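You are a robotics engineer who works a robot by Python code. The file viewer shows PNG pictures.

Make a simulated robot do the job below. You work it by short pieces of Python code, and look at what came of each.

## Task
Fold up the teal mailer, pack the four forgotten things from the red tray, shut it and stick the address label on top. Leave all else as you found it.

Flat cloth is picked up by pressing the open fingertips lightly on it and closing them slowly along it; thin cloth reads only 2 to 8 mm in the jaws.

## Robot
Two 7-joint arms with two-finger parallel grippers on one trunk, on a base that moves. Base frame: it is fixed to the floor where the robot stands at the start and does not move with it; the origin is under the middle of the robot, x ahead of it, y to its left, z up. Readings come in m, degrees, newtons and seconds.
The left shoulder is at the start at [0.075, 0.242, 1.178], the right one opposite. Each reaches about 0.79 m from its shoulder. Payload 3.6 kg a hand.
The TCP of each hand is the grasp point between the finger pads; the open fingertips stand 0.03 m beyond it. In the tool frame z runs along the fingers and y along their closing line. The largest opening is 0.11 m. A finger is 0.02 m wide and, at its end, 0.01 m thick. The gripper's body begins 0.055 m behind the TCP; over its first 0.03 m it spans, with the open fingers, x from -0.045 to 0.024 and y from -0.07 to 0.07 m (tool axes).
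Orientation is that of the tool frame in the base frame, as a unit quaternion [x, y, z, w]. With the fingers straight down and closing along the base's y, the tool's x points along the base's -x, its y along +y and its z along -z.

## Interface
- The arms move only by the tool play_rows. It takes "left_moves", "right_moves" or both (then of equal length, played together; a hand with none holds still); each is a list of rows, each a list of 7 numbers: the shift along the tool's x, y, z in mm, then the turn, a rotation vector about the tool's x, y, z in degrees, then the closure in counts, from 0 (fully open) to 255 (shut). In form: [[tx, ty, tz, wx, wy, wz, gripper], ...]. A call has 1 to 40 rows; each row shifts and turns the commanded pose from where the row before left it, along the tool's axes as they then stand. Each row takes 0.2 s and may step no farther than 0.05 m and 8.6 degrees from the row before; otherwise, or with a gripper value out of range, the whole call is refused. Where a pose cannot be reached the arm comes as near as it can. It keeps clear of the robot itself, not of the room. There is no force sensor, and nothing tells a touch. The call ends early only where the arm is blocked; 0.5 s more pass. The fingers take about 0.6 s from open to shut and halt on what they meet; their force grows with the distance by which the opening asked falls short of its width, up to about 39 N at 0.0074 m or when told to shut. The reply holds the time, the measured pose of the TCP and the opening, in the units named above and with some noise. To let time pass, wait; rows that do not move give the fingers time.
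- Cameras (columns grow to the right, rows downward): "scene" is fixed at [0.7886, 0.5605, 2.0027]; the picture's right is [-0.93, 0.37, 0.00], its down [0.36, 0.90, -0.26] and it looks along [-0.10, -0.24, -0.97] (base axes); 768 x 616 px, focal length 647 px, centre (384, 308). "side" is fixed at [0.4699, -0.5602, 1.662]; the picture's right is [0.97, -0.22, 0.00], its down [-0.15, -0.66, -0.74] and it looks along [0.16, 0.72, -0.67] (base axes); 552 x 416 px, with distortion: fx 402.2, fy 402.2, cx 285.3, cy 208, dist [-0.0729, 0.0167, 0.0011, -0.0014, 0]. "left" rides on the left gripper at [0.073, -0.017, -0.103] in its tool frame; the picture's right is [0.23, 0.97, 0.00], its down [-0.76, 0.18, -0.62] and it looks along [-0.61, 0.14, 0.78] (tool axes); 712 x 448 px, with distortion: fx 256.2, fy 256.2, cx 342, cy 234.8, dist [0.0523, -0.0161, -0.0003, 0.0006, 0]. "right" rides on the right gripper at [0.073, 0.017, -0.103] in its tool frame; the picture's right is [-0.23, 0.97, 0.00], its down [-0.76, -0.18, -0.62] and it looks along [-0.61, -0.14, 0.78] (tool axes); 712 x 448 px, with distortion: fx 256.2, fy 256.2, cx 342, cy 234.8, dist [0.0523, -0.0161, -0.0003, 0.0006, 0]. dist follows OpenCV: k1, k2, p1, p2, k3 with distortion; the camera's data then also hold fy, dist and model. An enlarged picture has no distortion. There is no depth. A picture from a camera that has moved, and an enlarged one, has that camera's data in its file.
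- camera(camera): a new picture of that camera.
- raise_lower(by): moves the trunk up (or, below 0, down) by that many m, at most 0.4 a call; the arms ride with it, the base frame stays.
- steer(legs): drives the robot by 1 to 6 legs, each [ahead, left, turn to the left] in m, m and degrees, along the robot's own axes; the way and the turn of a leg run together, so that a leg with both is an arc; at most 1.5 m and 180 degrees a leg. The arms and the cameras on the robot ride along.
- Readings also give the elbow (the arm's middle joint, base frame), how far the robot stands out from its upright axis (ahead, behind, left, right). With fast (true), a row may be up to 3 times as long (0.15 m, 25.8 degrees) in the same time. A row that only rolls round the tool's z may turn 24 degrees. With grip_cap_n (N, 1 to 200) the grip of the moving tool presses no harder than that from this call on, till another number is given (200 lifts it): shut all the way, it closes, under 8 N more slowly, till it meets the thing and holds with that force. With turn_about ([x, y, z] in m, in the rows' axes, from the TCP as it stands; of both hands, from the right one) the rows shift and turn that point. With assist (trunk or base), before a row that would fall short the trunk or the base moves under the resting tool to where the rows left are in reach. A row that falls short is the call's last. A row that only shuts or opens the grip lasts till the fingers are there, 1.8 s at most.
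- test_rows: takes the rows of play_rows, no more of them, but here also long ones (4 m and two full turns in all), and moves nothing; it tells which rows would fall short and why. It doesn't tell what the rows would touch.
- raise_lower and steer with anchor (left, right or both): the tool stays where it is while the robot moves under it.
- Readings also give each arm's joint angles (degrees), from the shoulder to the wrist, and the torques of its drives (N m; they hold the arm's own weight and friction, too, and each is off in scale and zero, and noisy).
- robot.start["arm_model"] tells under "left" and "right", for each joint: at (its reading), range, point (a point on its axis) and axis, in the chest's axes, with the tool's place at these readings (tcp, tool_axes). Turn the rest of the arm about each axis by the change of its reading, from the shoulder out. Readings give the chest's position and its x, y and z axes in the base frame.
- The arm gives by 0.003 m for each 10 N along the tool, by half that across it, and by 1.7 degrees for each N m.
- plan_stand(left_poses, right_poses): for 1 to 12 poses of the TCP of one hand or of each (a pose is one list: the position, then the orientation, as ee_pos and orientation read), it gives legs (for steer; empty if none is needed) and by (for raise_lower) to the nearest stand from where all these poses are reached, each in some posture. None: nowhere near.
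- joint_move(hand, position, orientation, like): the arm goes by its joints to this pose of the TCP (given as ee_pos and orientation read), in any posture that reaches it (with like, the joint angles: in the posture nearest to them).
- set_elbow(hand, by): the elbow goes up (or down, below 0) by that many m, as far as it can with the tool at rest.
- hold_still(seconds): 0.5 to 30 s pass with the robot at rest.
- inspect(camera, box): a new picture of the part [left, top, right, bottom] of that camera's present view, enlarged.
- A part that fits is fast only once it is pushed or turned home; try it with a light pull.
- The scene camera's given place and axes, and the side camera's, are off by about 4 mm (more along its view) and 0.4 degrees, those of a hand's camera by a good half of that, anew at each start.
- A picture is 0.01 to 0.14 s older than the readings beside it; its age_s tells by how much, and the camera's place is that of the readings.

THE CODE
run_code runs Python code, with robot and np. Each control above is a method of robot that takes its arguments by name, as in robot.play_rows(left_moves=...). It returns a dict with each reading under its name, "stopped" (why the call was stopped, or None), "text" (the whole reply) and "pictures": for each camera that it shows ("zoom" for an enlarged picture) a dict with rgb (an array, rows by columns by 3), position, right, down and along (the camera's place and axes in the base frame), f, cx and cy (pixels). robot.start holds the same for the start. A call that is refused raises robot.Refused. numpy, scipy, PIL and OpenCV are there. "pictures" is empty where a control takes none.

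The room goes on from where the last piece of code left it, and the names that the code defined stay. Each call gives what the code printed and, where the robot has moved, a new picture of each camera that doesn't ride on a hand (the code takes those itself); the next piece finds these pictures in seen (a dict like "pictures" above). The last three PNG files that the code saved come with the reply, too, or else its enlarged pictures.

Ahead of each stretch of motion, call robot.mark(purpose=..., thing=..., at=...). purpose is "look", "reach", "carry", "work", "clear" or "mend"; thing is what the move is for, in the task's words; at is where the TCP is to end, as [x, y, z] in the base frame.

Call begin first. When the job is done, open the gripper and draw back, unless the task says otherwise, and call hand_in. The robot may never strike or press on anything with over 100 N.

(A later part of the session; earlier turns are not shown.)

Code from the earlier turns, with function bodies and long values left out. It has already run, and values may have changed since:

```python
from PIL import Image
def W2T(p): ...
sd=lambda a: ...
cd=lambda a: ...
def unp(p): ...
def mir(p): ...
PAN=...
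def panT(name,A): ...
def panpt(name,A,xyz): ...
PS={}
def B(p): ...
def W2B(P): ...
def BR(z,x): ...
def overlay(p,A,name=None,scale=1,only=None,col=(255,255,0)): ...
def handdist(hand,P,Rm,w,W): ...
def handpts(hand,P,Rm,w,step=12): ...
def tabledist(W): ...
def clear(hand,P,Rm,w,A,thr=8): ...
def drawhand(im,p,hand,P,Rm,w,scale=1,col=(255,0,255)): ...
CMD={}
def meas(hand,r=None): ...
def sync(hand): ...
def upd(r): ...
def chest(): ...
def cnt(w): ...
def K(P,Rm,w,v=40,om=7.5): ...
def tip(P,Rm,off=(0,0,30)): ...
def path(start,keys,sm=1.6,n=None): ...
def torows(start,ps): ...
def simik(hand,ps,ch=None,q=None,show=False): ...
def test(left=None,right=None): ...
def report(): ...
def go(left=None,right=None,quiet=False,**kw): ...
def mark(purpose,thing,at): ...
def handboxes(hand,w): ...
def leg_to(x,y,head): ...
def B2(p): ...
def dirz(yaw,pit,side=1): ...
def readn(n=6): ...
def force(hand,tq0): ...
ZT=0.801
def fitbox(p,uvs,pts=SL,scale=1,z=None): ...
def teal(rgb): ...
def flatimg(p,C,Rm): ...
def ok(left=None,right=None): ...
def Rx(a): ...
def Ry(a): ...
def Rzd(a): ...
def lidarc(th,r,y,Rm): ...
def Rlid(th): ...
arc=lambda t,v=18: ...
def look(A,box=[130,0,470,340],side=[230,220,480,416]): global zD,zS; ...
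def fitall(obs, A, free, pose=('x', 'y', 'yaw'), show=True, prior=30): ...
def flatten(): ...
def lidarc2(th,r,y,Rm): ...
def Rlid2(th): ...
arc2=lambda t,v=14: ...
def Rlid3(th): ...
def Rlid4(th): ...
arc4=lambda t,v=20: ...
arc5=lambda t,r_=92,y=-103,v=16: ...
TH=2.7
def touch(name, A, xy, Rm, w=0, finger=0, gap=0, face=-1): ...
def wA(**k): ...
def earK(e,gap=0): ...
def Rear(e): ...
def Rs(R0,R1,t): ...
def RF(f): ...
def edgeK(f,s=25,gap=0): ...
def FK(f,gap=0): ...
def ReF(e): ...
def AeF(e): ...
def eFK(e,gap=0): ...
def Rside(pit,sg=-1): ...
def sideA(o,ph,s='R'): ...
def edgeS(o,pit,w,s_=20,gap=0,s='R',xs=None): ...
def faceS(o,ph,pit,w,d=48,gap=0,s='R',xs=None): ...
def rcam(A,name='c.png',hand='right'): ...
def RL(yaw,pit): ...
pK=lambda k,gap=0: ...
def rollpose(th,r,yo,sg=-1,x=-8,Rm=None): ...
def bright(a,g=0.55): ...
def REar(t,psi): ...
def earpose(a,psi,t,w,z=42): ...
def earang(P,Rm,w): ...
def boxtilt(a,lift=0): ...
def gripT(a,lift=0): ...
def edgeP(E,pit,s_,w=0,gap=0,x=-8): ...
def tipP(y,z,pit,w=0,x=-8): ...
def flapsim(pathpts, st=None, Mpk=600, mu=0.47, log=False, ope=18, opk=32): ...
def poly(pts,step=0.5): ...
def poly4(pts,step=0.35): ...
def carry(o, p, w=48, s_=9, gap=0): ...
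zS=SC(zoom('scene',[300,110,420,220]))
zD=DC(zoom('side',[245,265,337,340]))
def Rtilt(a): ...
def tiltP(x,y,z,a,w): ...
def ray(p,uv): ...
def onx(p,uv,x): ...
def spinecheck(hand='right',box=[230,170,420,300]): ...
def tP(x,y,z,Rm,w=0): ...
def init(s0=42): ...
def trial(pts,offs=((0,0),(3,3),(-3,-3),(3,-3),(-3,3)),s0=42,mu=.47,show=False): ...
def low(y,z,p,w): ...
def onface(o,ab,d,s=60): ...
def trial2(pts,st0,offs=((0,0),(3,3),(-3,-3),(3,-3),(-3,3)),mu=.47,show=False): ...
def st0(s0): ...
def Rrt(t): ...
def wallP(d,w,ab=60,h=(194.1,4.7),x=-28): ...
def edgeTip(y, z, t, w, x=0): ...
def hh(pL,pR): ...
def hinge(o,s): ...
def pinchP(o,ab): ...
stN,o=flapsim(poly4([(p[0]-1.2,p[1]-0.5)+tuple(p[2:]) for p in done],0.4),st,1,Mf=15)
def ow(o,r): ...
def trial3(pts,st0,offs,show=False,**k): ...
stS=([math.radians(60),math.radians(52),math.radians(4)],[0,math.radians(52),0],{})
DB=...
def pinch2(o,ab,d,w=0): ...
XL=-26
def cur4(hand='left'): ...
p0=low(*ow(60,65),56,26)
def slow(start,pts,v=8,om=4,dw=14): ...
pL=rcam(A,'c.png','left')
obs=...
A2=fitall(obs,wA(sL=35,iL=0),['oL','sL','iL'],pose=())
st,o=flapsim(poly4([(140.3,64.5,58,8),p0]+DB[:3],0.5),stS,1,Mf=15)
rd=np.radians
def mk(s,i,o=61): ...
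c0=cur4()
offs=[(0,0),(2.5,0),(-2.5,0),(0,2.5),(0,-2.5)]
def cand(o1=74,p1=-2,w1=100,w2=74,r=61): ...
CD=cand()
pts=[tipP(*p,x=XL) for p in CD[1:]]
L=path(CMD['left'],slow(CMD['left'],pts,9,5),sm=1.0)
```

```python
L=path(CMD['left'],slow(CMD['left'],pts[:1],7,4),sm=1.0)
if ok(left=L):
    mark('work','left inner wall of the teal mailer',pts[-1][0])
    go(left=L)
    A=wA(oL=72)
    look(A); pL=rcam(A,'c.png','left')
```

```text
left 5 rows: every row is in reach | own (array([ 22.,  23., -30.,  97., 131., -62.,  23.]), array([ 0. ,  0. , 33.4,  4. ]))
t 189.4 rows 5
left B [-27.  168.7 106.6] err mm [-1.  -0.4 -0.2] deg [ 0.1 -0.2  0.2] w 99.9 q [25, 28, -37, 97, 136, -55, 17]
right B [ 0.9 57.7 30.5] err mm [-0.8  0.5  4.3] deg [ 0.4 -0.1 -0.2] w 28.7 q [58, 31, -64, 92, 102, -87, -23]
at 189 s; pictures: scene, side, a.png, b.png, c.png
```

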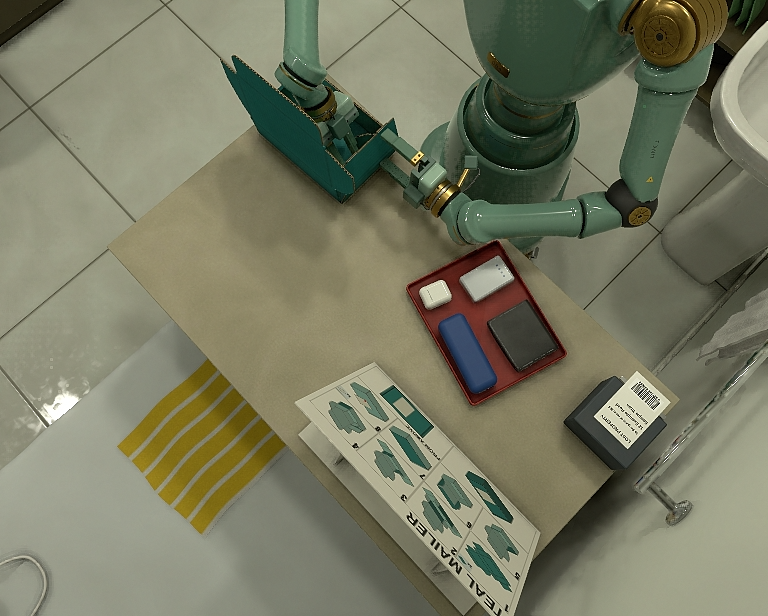

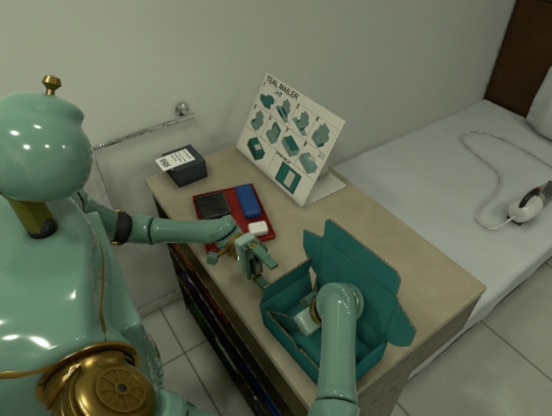

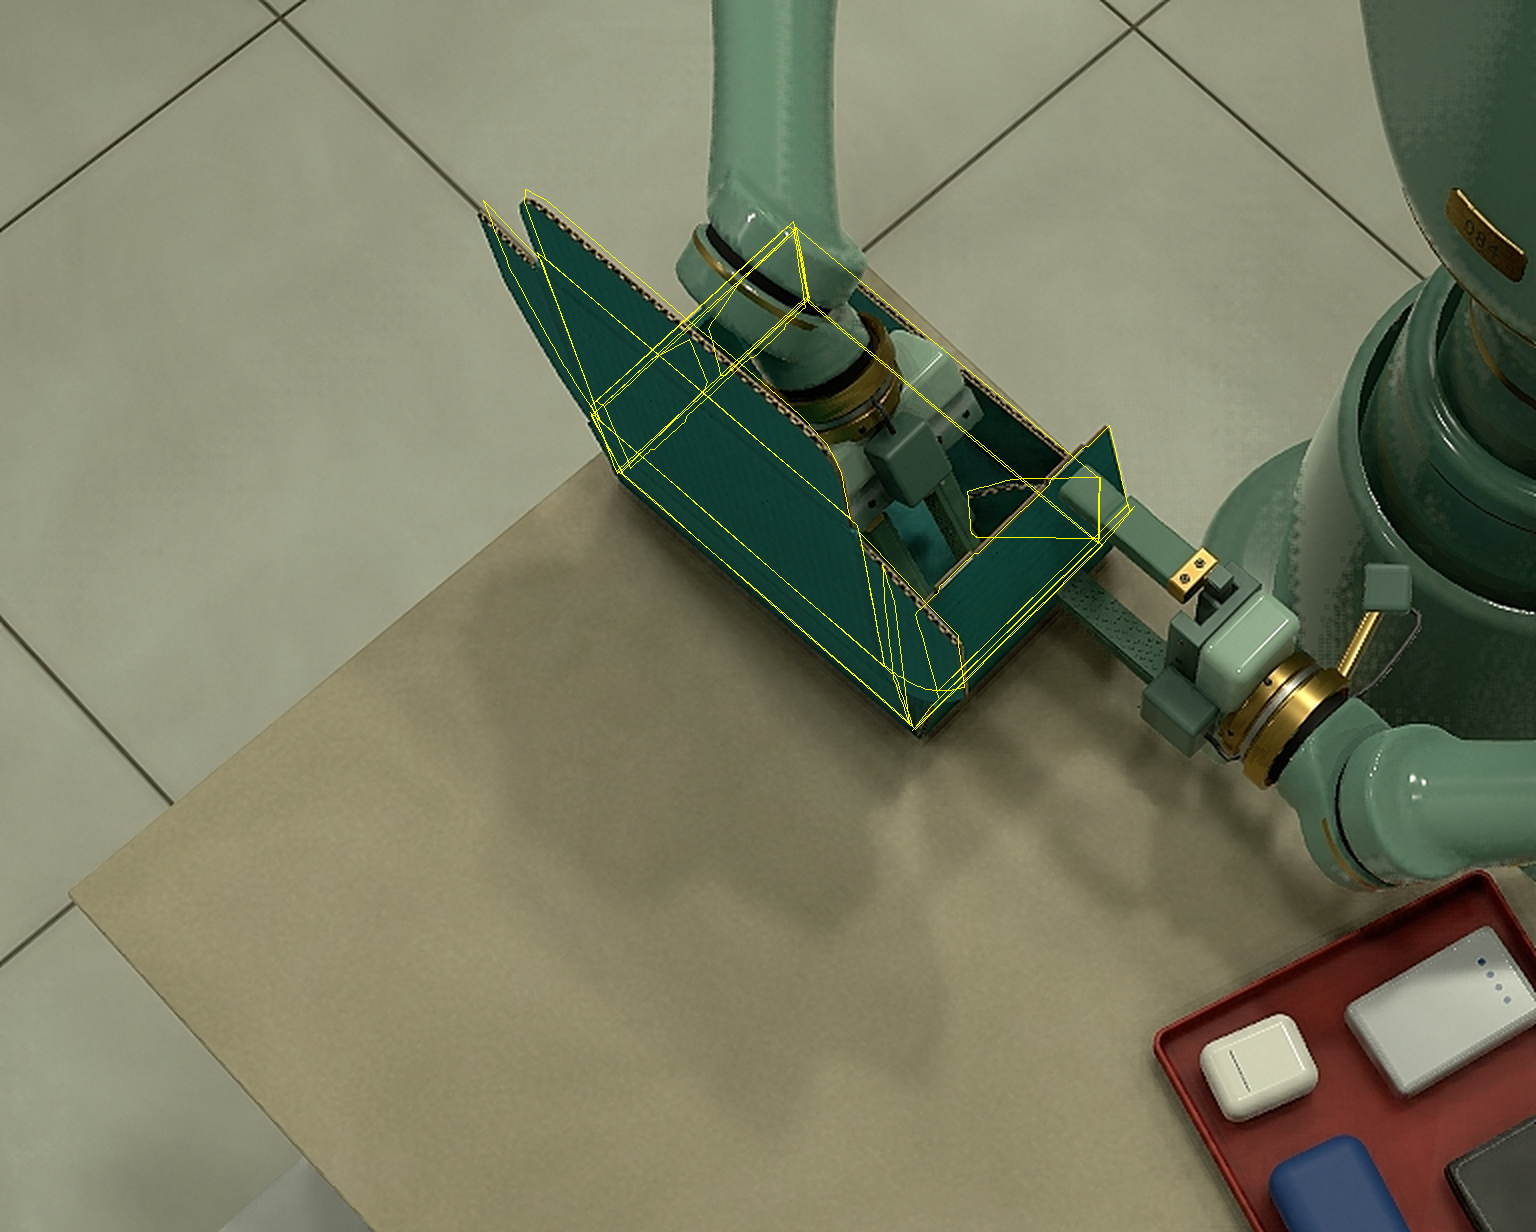

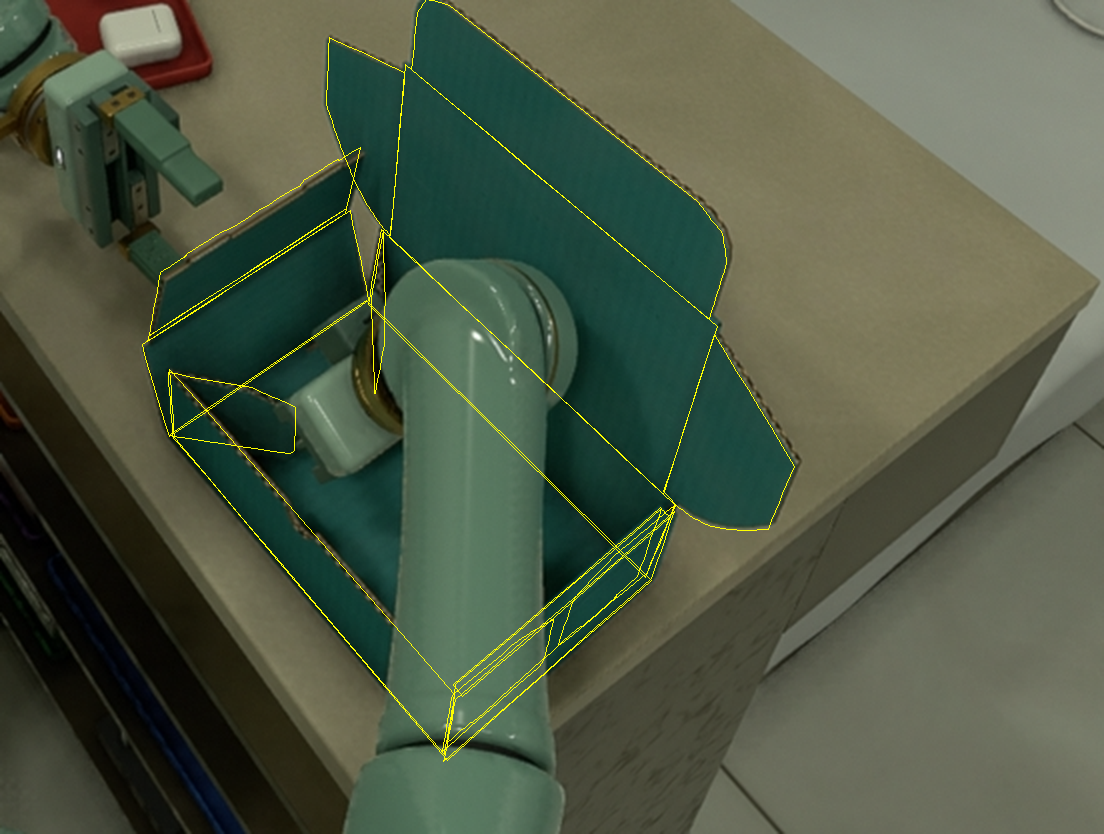

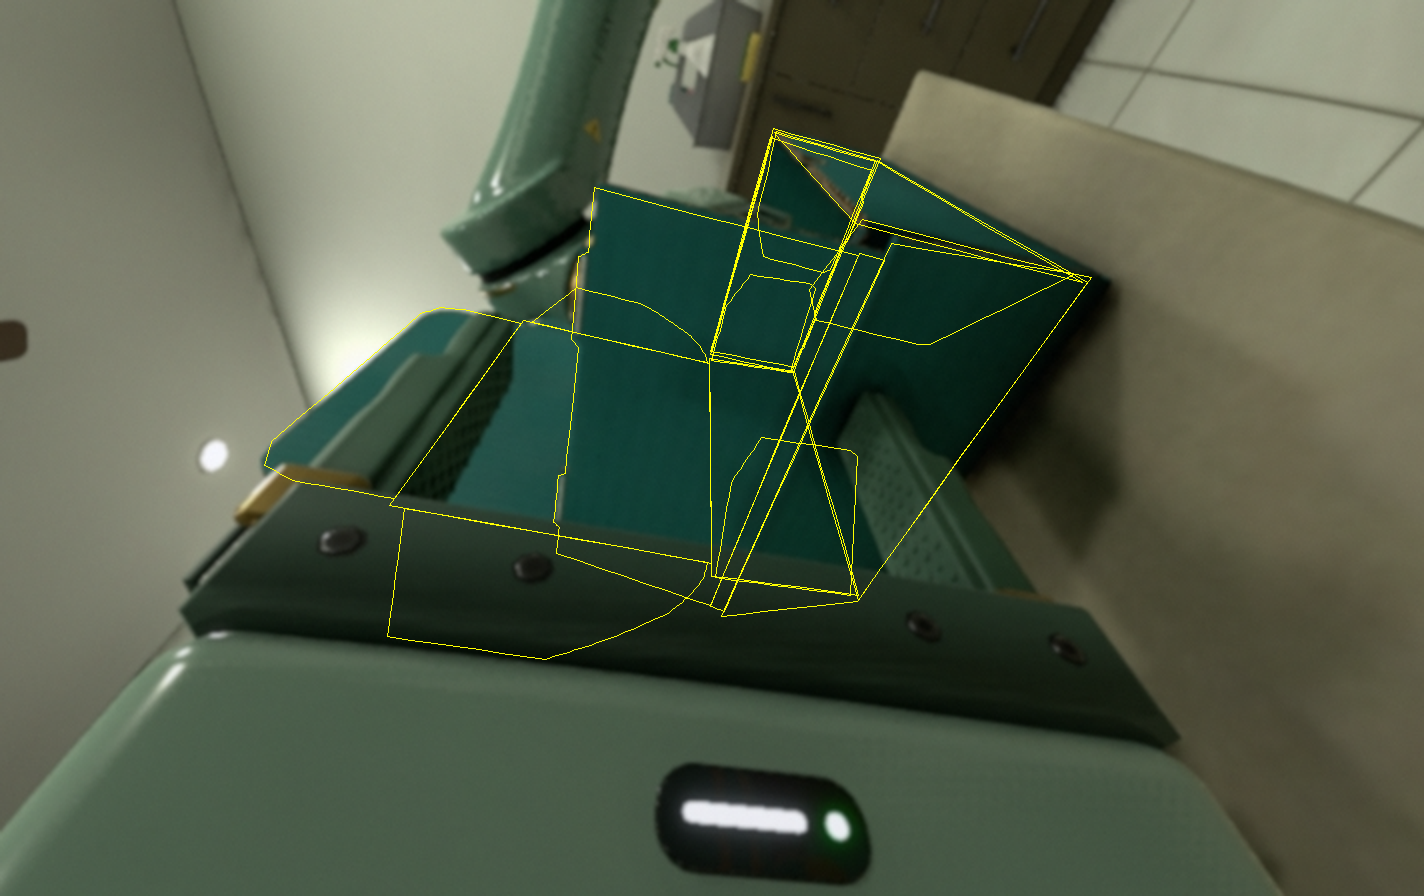

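```python
L=path(CMD['left'],slow(CMD['left'],pts[1:],8,4.5,10),sm=1.0)
L=L[:3]+[L[2]]+L[3:] if False else L
print([round(p[2]) for p in L])
if ok(left=L):
    go(left=L+[L[-1]])
    A=wA(oL=63,sL=71,iL=39)
    look(A); pL=rcam(A,'c.png','left')
```

```text
[95, 86, 77, 73, 71, 70, 68, 65, 62, 59, 56, 54, 53, 52, 51, 50, 49, 48]
left 18 rows: every row is in reach | own (array([ 62.,  24., -66., 105.,  92., -92., 105.]), array([ 0. ,  0. , 30.1,  6.6]))
t 193.6 rows 19
left B [-27.4 138.6  89.8] err mm [-1.4 -1.5 -0.5] deg [-0.2 -0.1  0.1] w 48.4 q [70, 26, -76, 105, 93, -83, 105]
right B [ 1.  57.7 30.5] err mm [-0.7  0.5  4.3] deg [ 0.4 -0.1 -0.2] w 28.7 q [58, 31, -64, 92, 102, -87, -23]
at 194 s; pictures: scene, side, a.png, b.png, c.png
```

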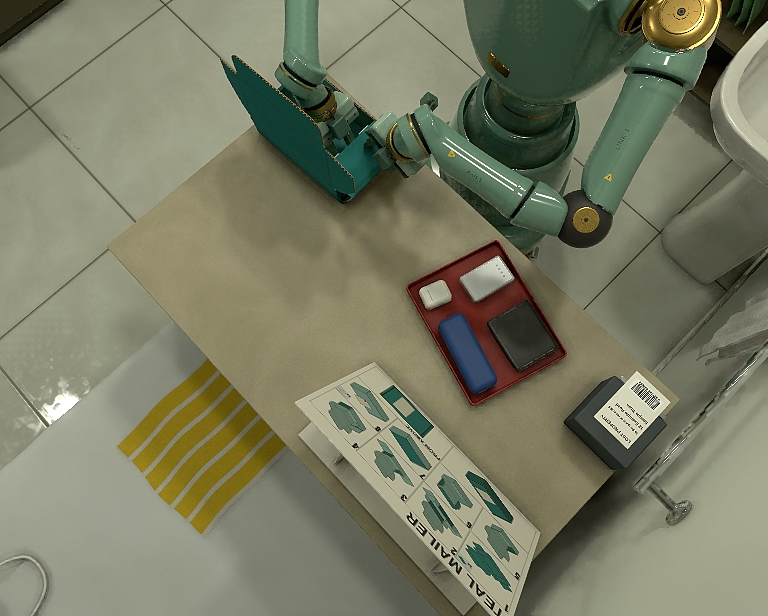

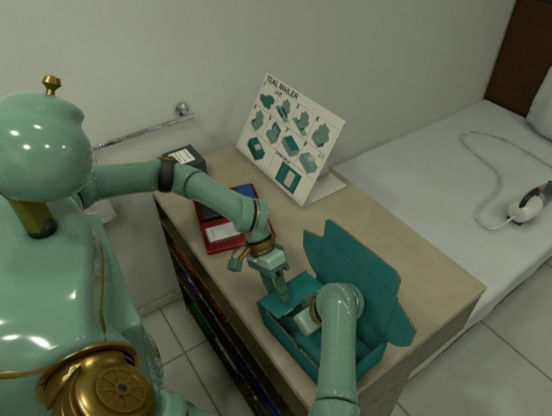

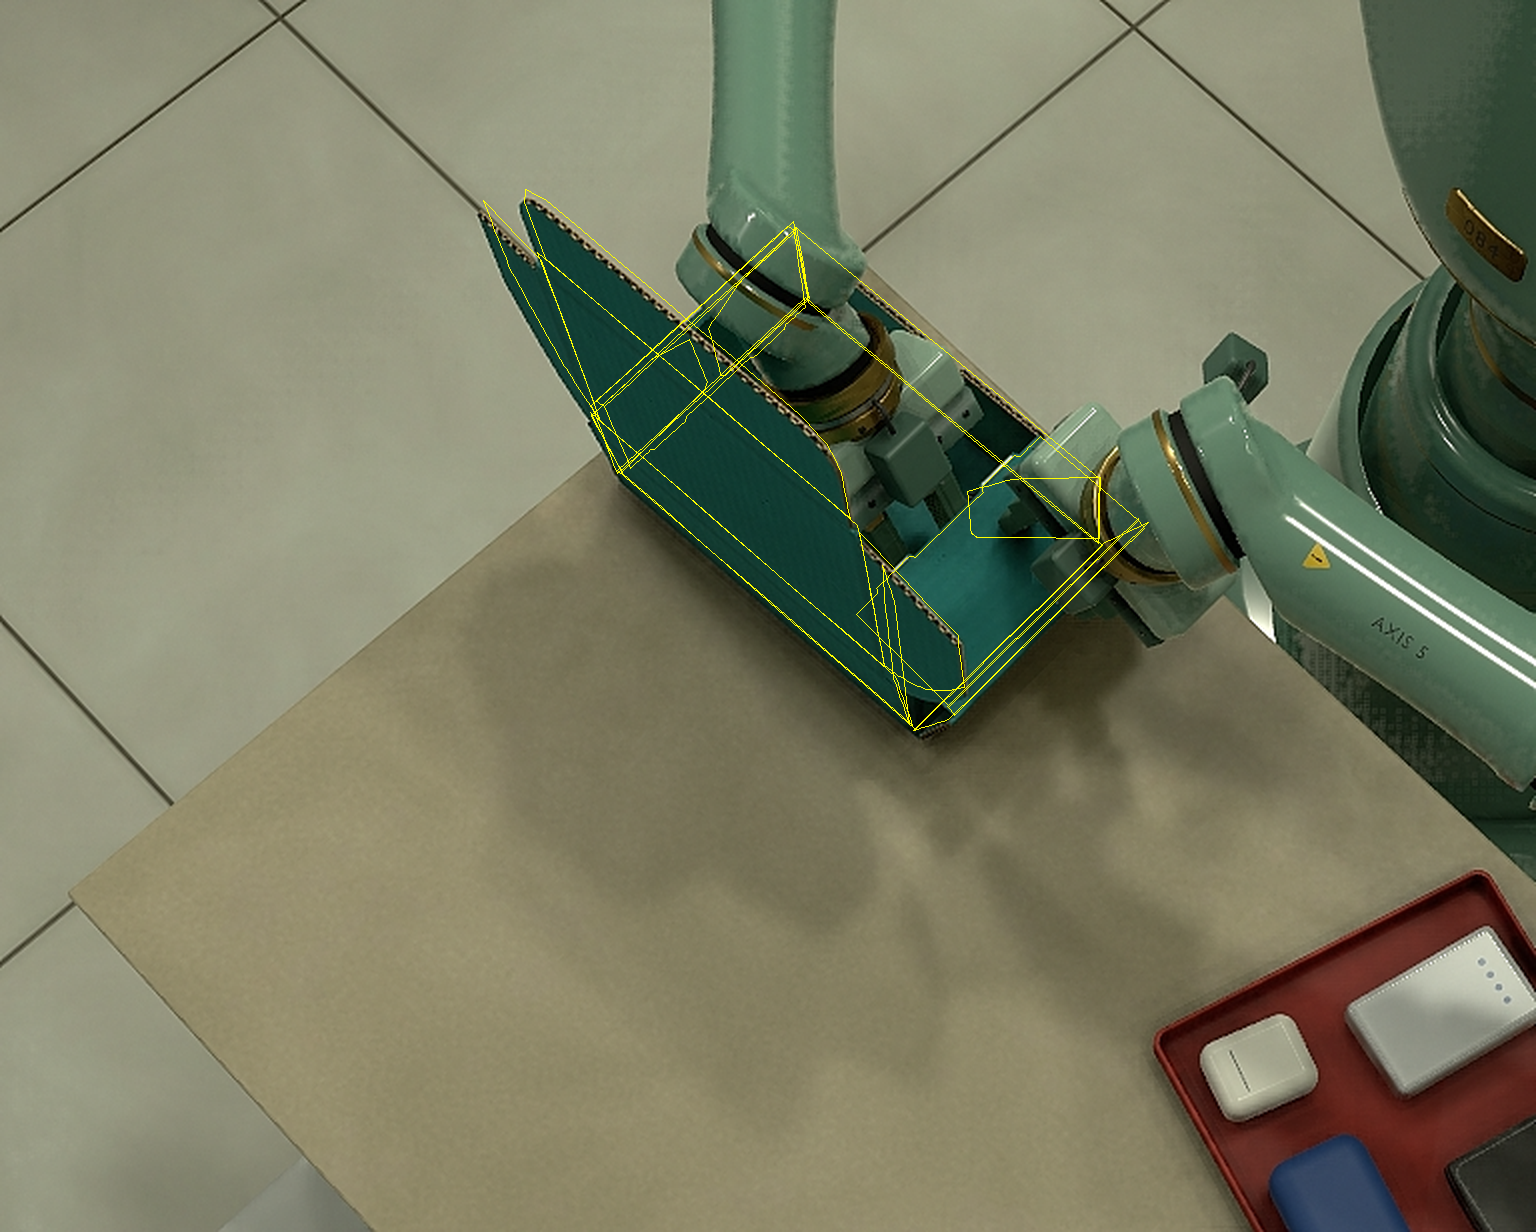

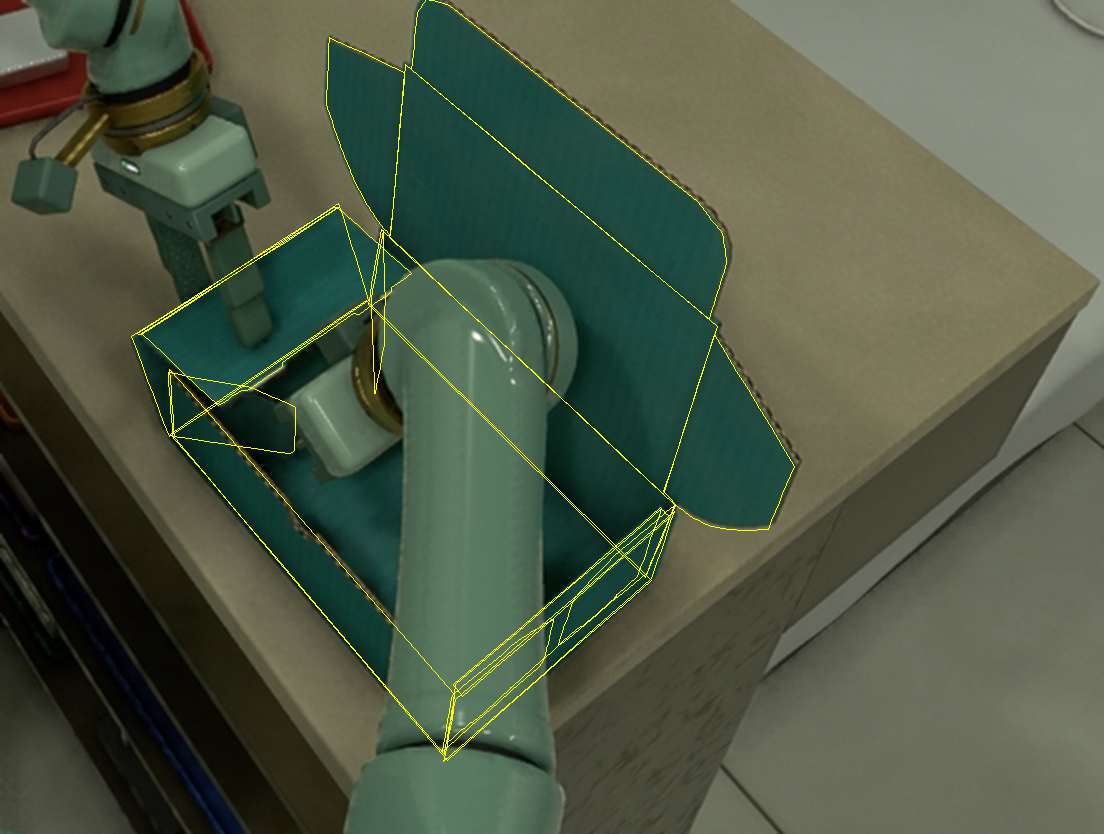

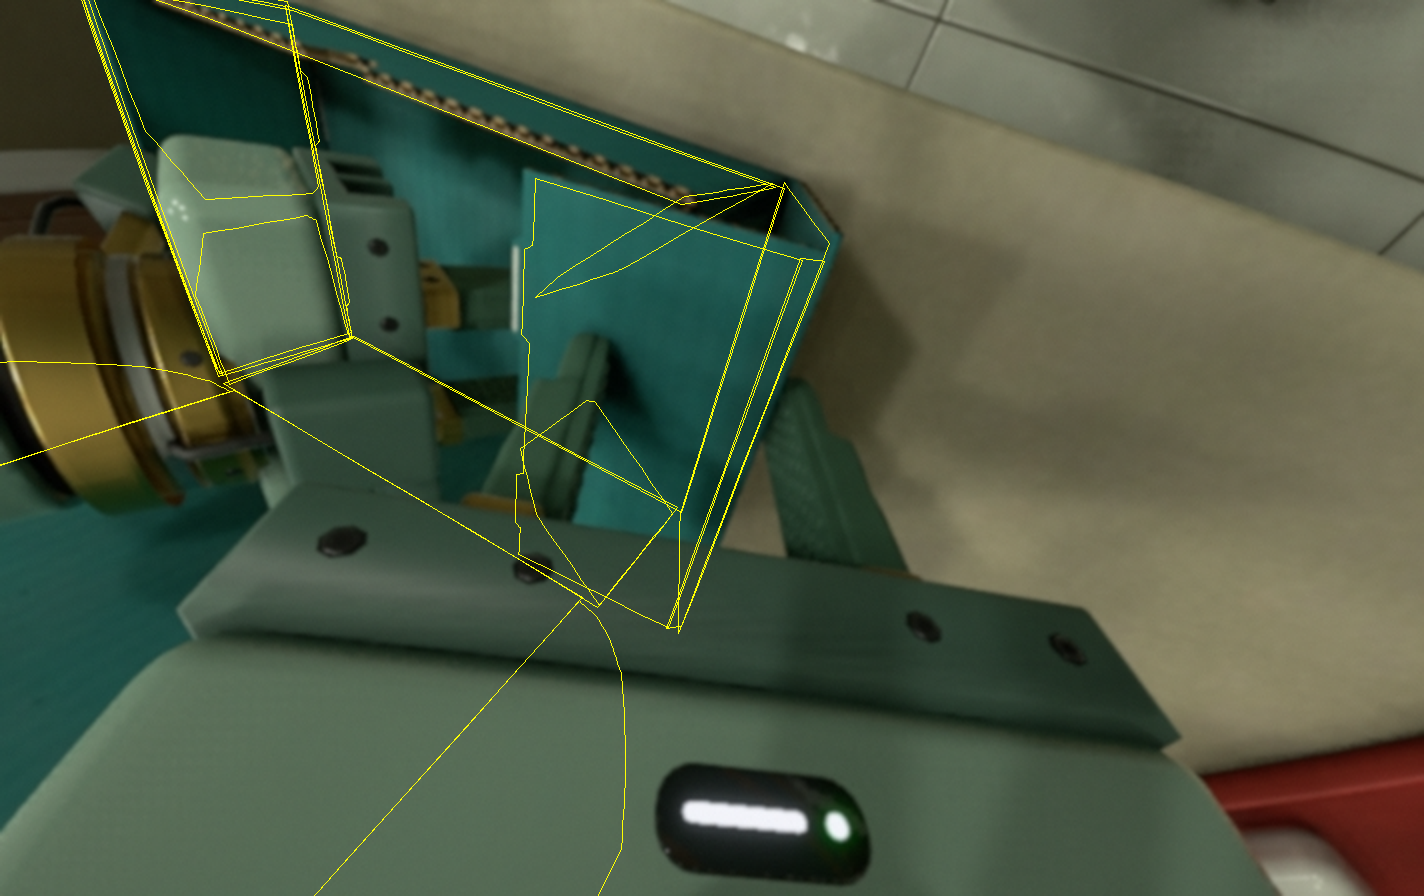

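```python
P,Rm,w=CMD['right']
Rr=[(P,Rm,15.),(P,Rm,0.),(P,Rm,0.),(P,Rm,0.)]
mark('work','left ears of the teal mailer',P)
go(right=Rr)
A=wA(eFL=88,eKL=88)
pR=rcam(A,'a.png','right');Image.fromarray(bright(pR['rgb'],.5)).resize((1424,896),Image.LANCZOS).save('b.png');pL=rcam(A,'c.png','left')
print(PAN['eKL'][3])
```

```text
t 195.2 rows 4
left B [-27.5 138.5  89.9] err mm [-1.5 -1.6 -0.4] deg [-0.2 -0.1  0.1] w 48.3 q [70, 26, -76, 105, 93, -83, 105]
right B [ 0.4 56.3 31. ] err mm [-1.2 -0.9  4.8] deg [ 0.3 -0.  -0.1] w 0.0 q [58, 31, -64, 92, 102, -87, -23]
[(80, 115), (80, 184), (84, 187), (130, 187), (143, 162), (146, 115)]
at 195 s; pictures: scene, side, a.png, b.png, c.png
```

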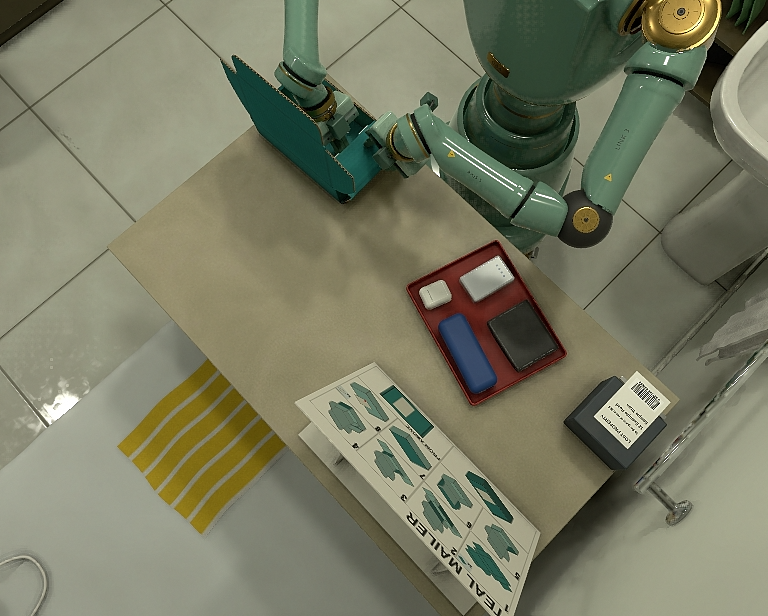

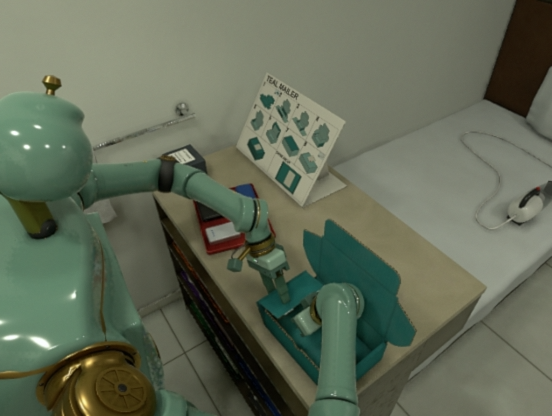

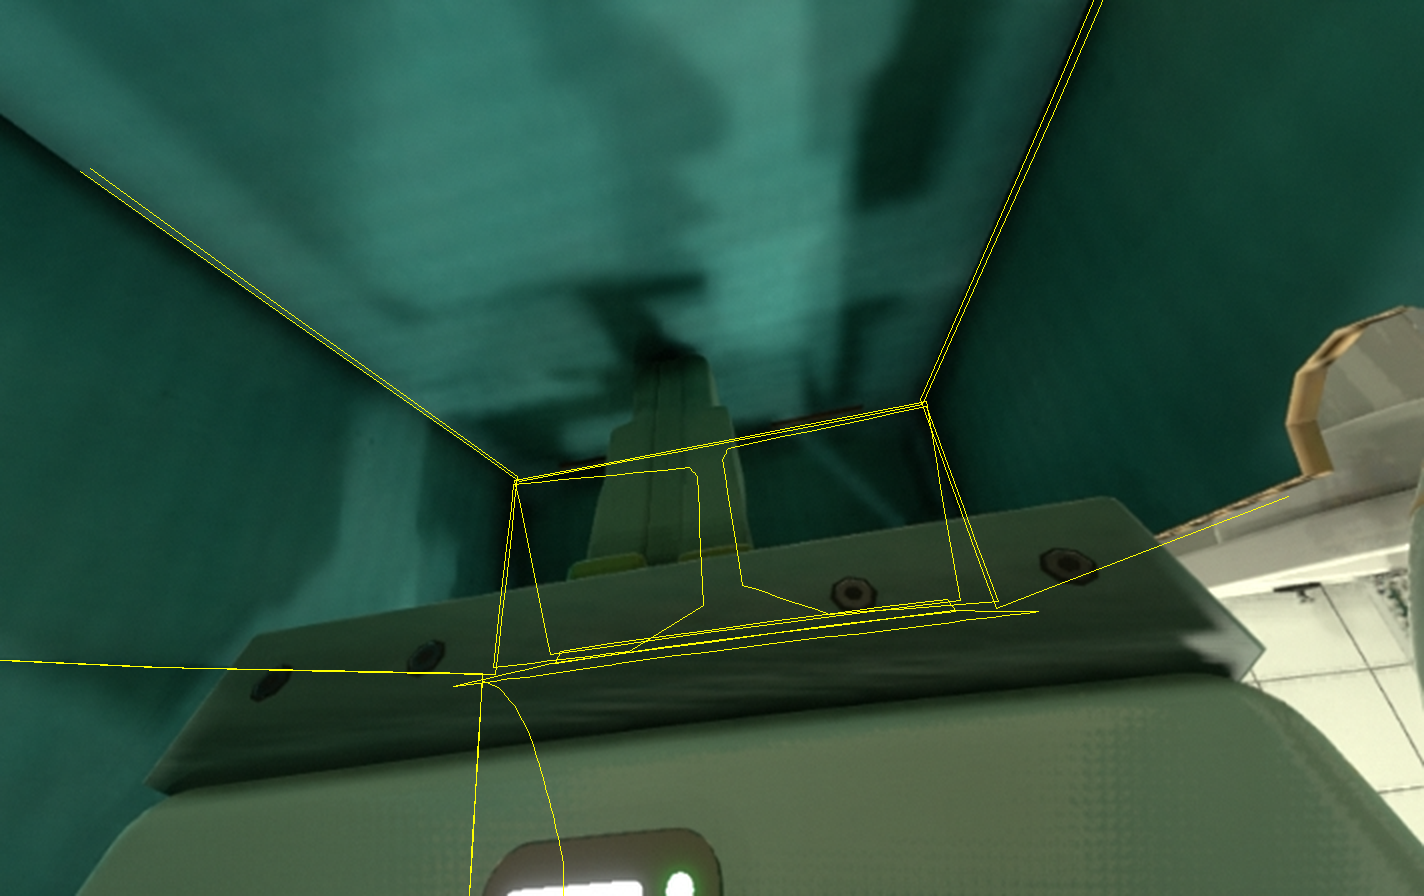

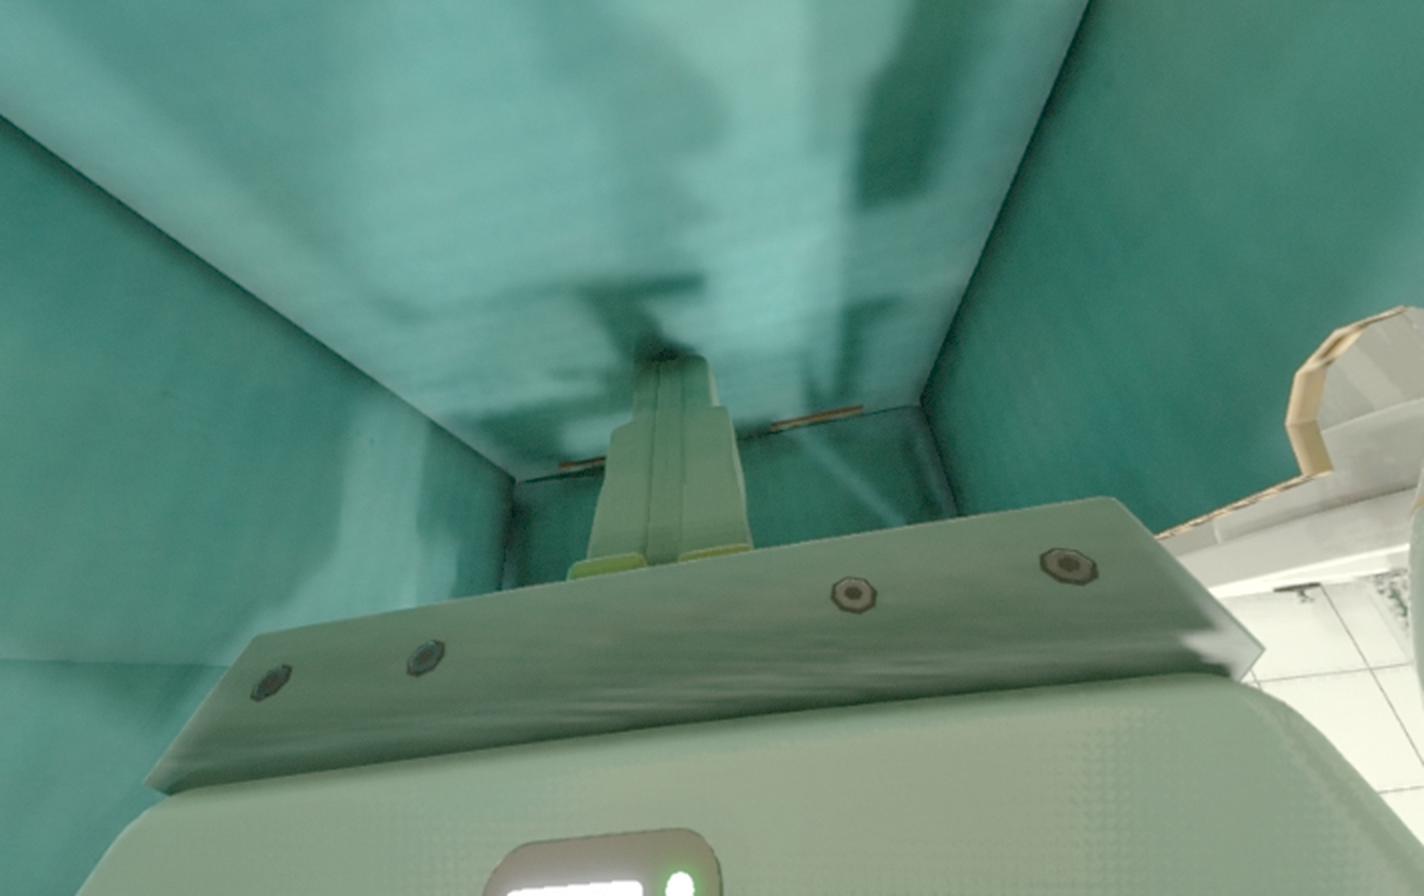

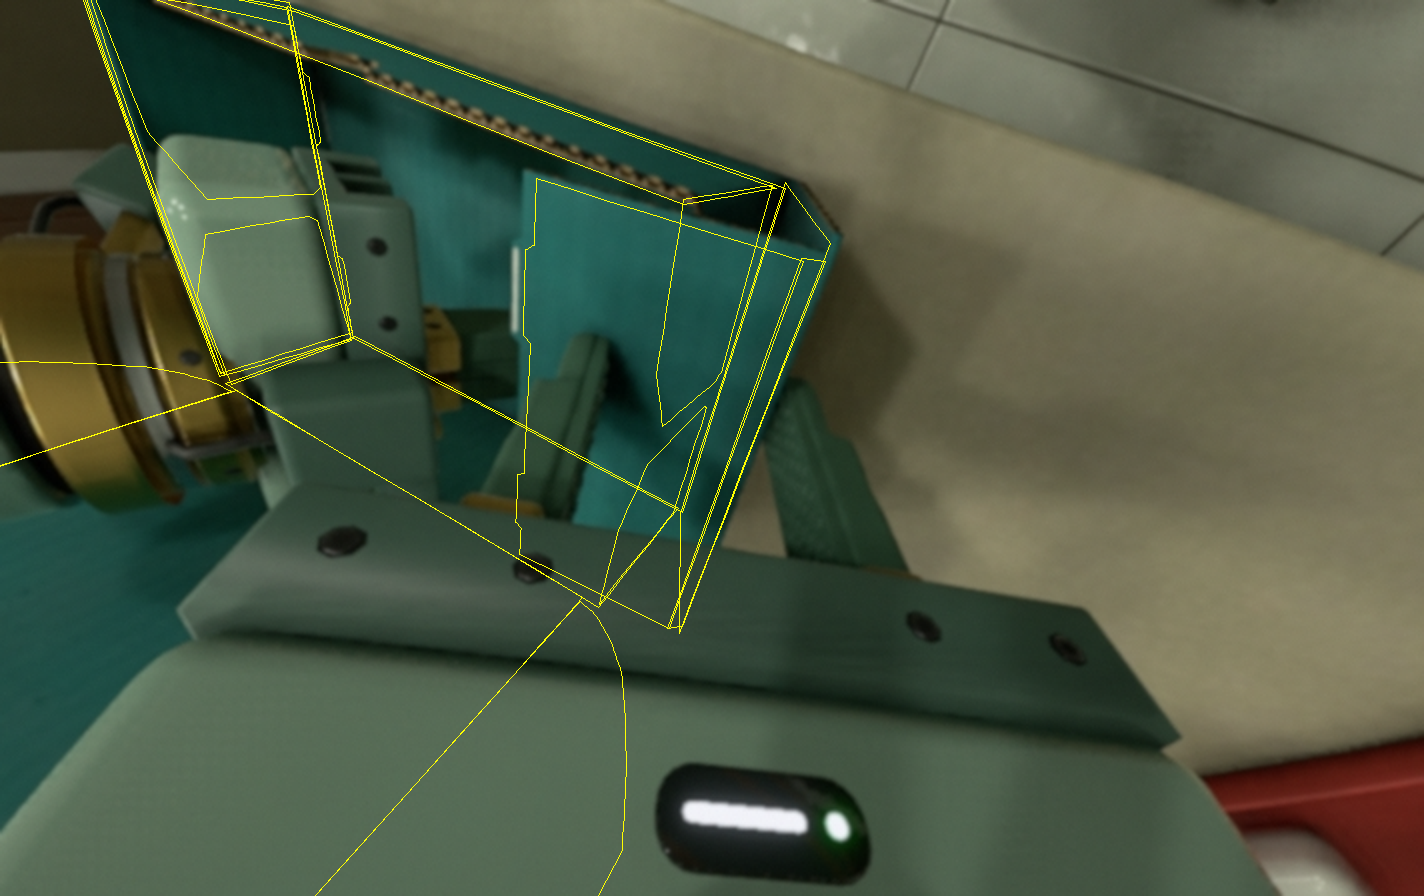

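```python
def roll4(th,r,yo):
    yi=111.5-r*cd(th)-TH*sd(th);z=71.5-r*sd(th)+TH*cd(th);return (yi-10,z,90,yo-yi)
c0=cur4()
RL=[carry(72,72,48,11),carry(82,84,50,11),roll4(15,43,126),roll4(35,44,124.5),roll4(55,46,123),roll4(72,47,122)]
print(np.round(RL,1))
stv=([rd(63),rd(71),rd(39)],[rd(25),rd(28),rd(0)],{})
trial3([c0]+RL,stv,[(0,0),(2,0),(-2,0),(0,2)],show=True)
pR1=edgeTip(-14,-3,14,0)
hop=[K(*edgeTip(58,6,28,0),14),K(*edgeTip(30,16,20,0),30),K(*edgeTip(-10,10,14,0),30),K(*pR1,8)]
Rr=path(CMD['right'],hop,sm=1.2)
for p in Rr: print(W2B(p[0]).round(),clear('right',*p,wA(oL=72,sL=73,iL=38),10),hh(tipP(*RL[0],x=XL),p))
print([hh(tipP(*p,x=XL),pR1) for p in RL]);print(ok(right=Rr))
for th in (0,15,35): print(clear('right',*pR1,wA(oL=90,sL=65,iL=25+th),25))
```

```text
[[84.1 74.6 72.  48. ]
 [69.8 65.9 84.  50. ]
 [59.3 63.  90.  56.7]
 [63.9 48.5 90.  50.6]
 [72.9 35.4 90.  40.1]
 [84.4 27.6 90.  27.6]]
(0, 0) [88. 94. 64.] maxMo 364.0 Fy -3.0 -0.0 Fz -0.0 -5.0
[[ 96.  79.  63.  71.  39. 205.  -2.  -2.  63.  48.]
 [ 83.  74.  72.  71.  40. 236.  -2.  -2.  73.  48.]
 [ 72.  67.  80.  71.  40. 262.  -2.  -2.  82.  50.]
 [ 59.  63.  85.  70.  39. 278.  -2.  -0.  90.  57.]
 [ 63.  50.  87.  77.  46. 248.  -1.  -5.  90.  51.]
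 [ 70.  39.  87.  84.  53. 276.  -1.  -4.  90.  43.]
 [ 80.  30.  88.  91.  61. 315.  -1.  -4.  90.  32.]]
(2, 0) [87. 95. 65.] maxMo 278.0 Fy -3.0 -0.0 Fz -0.0 -5.0
(-2, 0) [90. 94. 63.] maxMo 614.0 Fy -5.0 -1.0 Fz -0.0 -6.0
(0, 2) [88. 94. 64.] maxMo 359.0 Fy -2.0 -1.0 Fz -0.0 -5.0
[ 1. 55. 30.] ['base/f+ 1', 'table 1'] 25
[ 0. 45. 39.] ['base/f- 8', 'table 10'] 34
[ 0. 25. 45.] [] 47
[-0.  2. 43.] [] 62
[  0. -10.  37.] ['base/f- 5', 'table 7'] 70
[  0. -12.  31.] ['base/f+ -0', 'table 1'] 71
[  0. -13.  28.] ['base/f+ -3', 'table -1'] 72
[72, 45, 28, 26, 26, 29]
right 7 rows: every row is in reach | own (array([ 63.,  37., -70.,  93., 101., -95., -17.]), array([ 0. ,  0. , 49.5,  4.2]))
True
['base/f+ -3', 'F/body 14', 'K/body 18', 'lid/body 17', 'oR/cam 24', 'sR/cam 24', 'iR/cam 24', 'table -1']
['base/f+ -3', 'F/body 14', 'K/body 18', 'lid/body 17', 'oR/cam 24', 'sR/cam 24', 'iR/cam 24', 'table -1']
['base/f+ -3', 'F/body 14', 'K/body 18', 'lid/body 17', 'oR/cam 24', 'sR/cam 24', 'iR/cam 24', 'table -1']
at 195 s; pictures: scene, side
```

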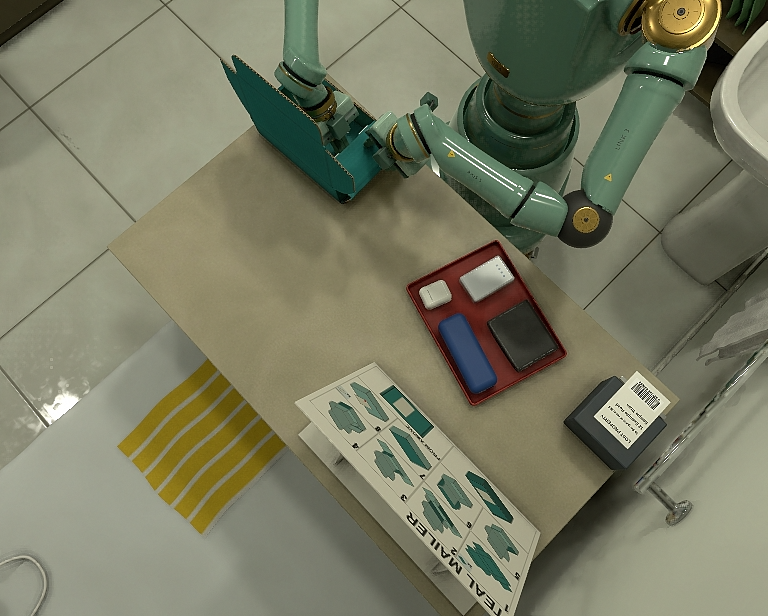

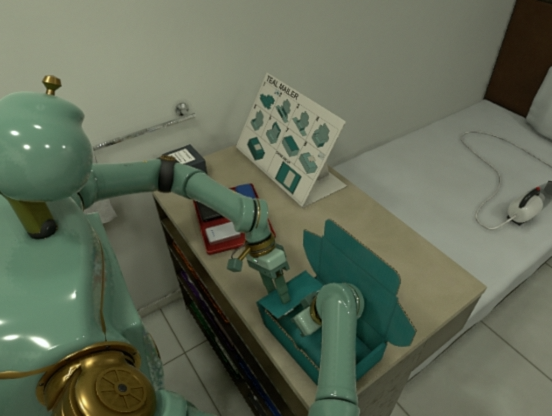

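```python
Rr=path(CMD['right'],hop,sm=1.0)
if ok(right=Rr):
    mark('work','hold down the teal mailer floor',pR1[0])
    go(right=Rr)
    look(A); pL=rcam(A,'c.png','left')
```

```text
right 6 rows: every row is in reach | own (array([ 63.,  37., -69.,  93., 101., -95., -17.]), array([ 0. ,  0. , 49.5,  4.2]))
t 196.7 rows 6
left B [-25.9 137.4  89.7] err mm [ 0.1 -2.7 -0.6] deg [-0.2 -0.1  0.1] w 48.3 q [70, 26, -76, 105, 93, -83, 105]
right B [ -0.1 -11.4  30.6] err mm [-0.1  1.1  2.3] deg [ 0.3 -0.  -0.2] w 0.0 q [63, 37, -68, 94, 101, -96, -16]
at 197 s; pictures: scene, side, a.png, b.png, c.png
```

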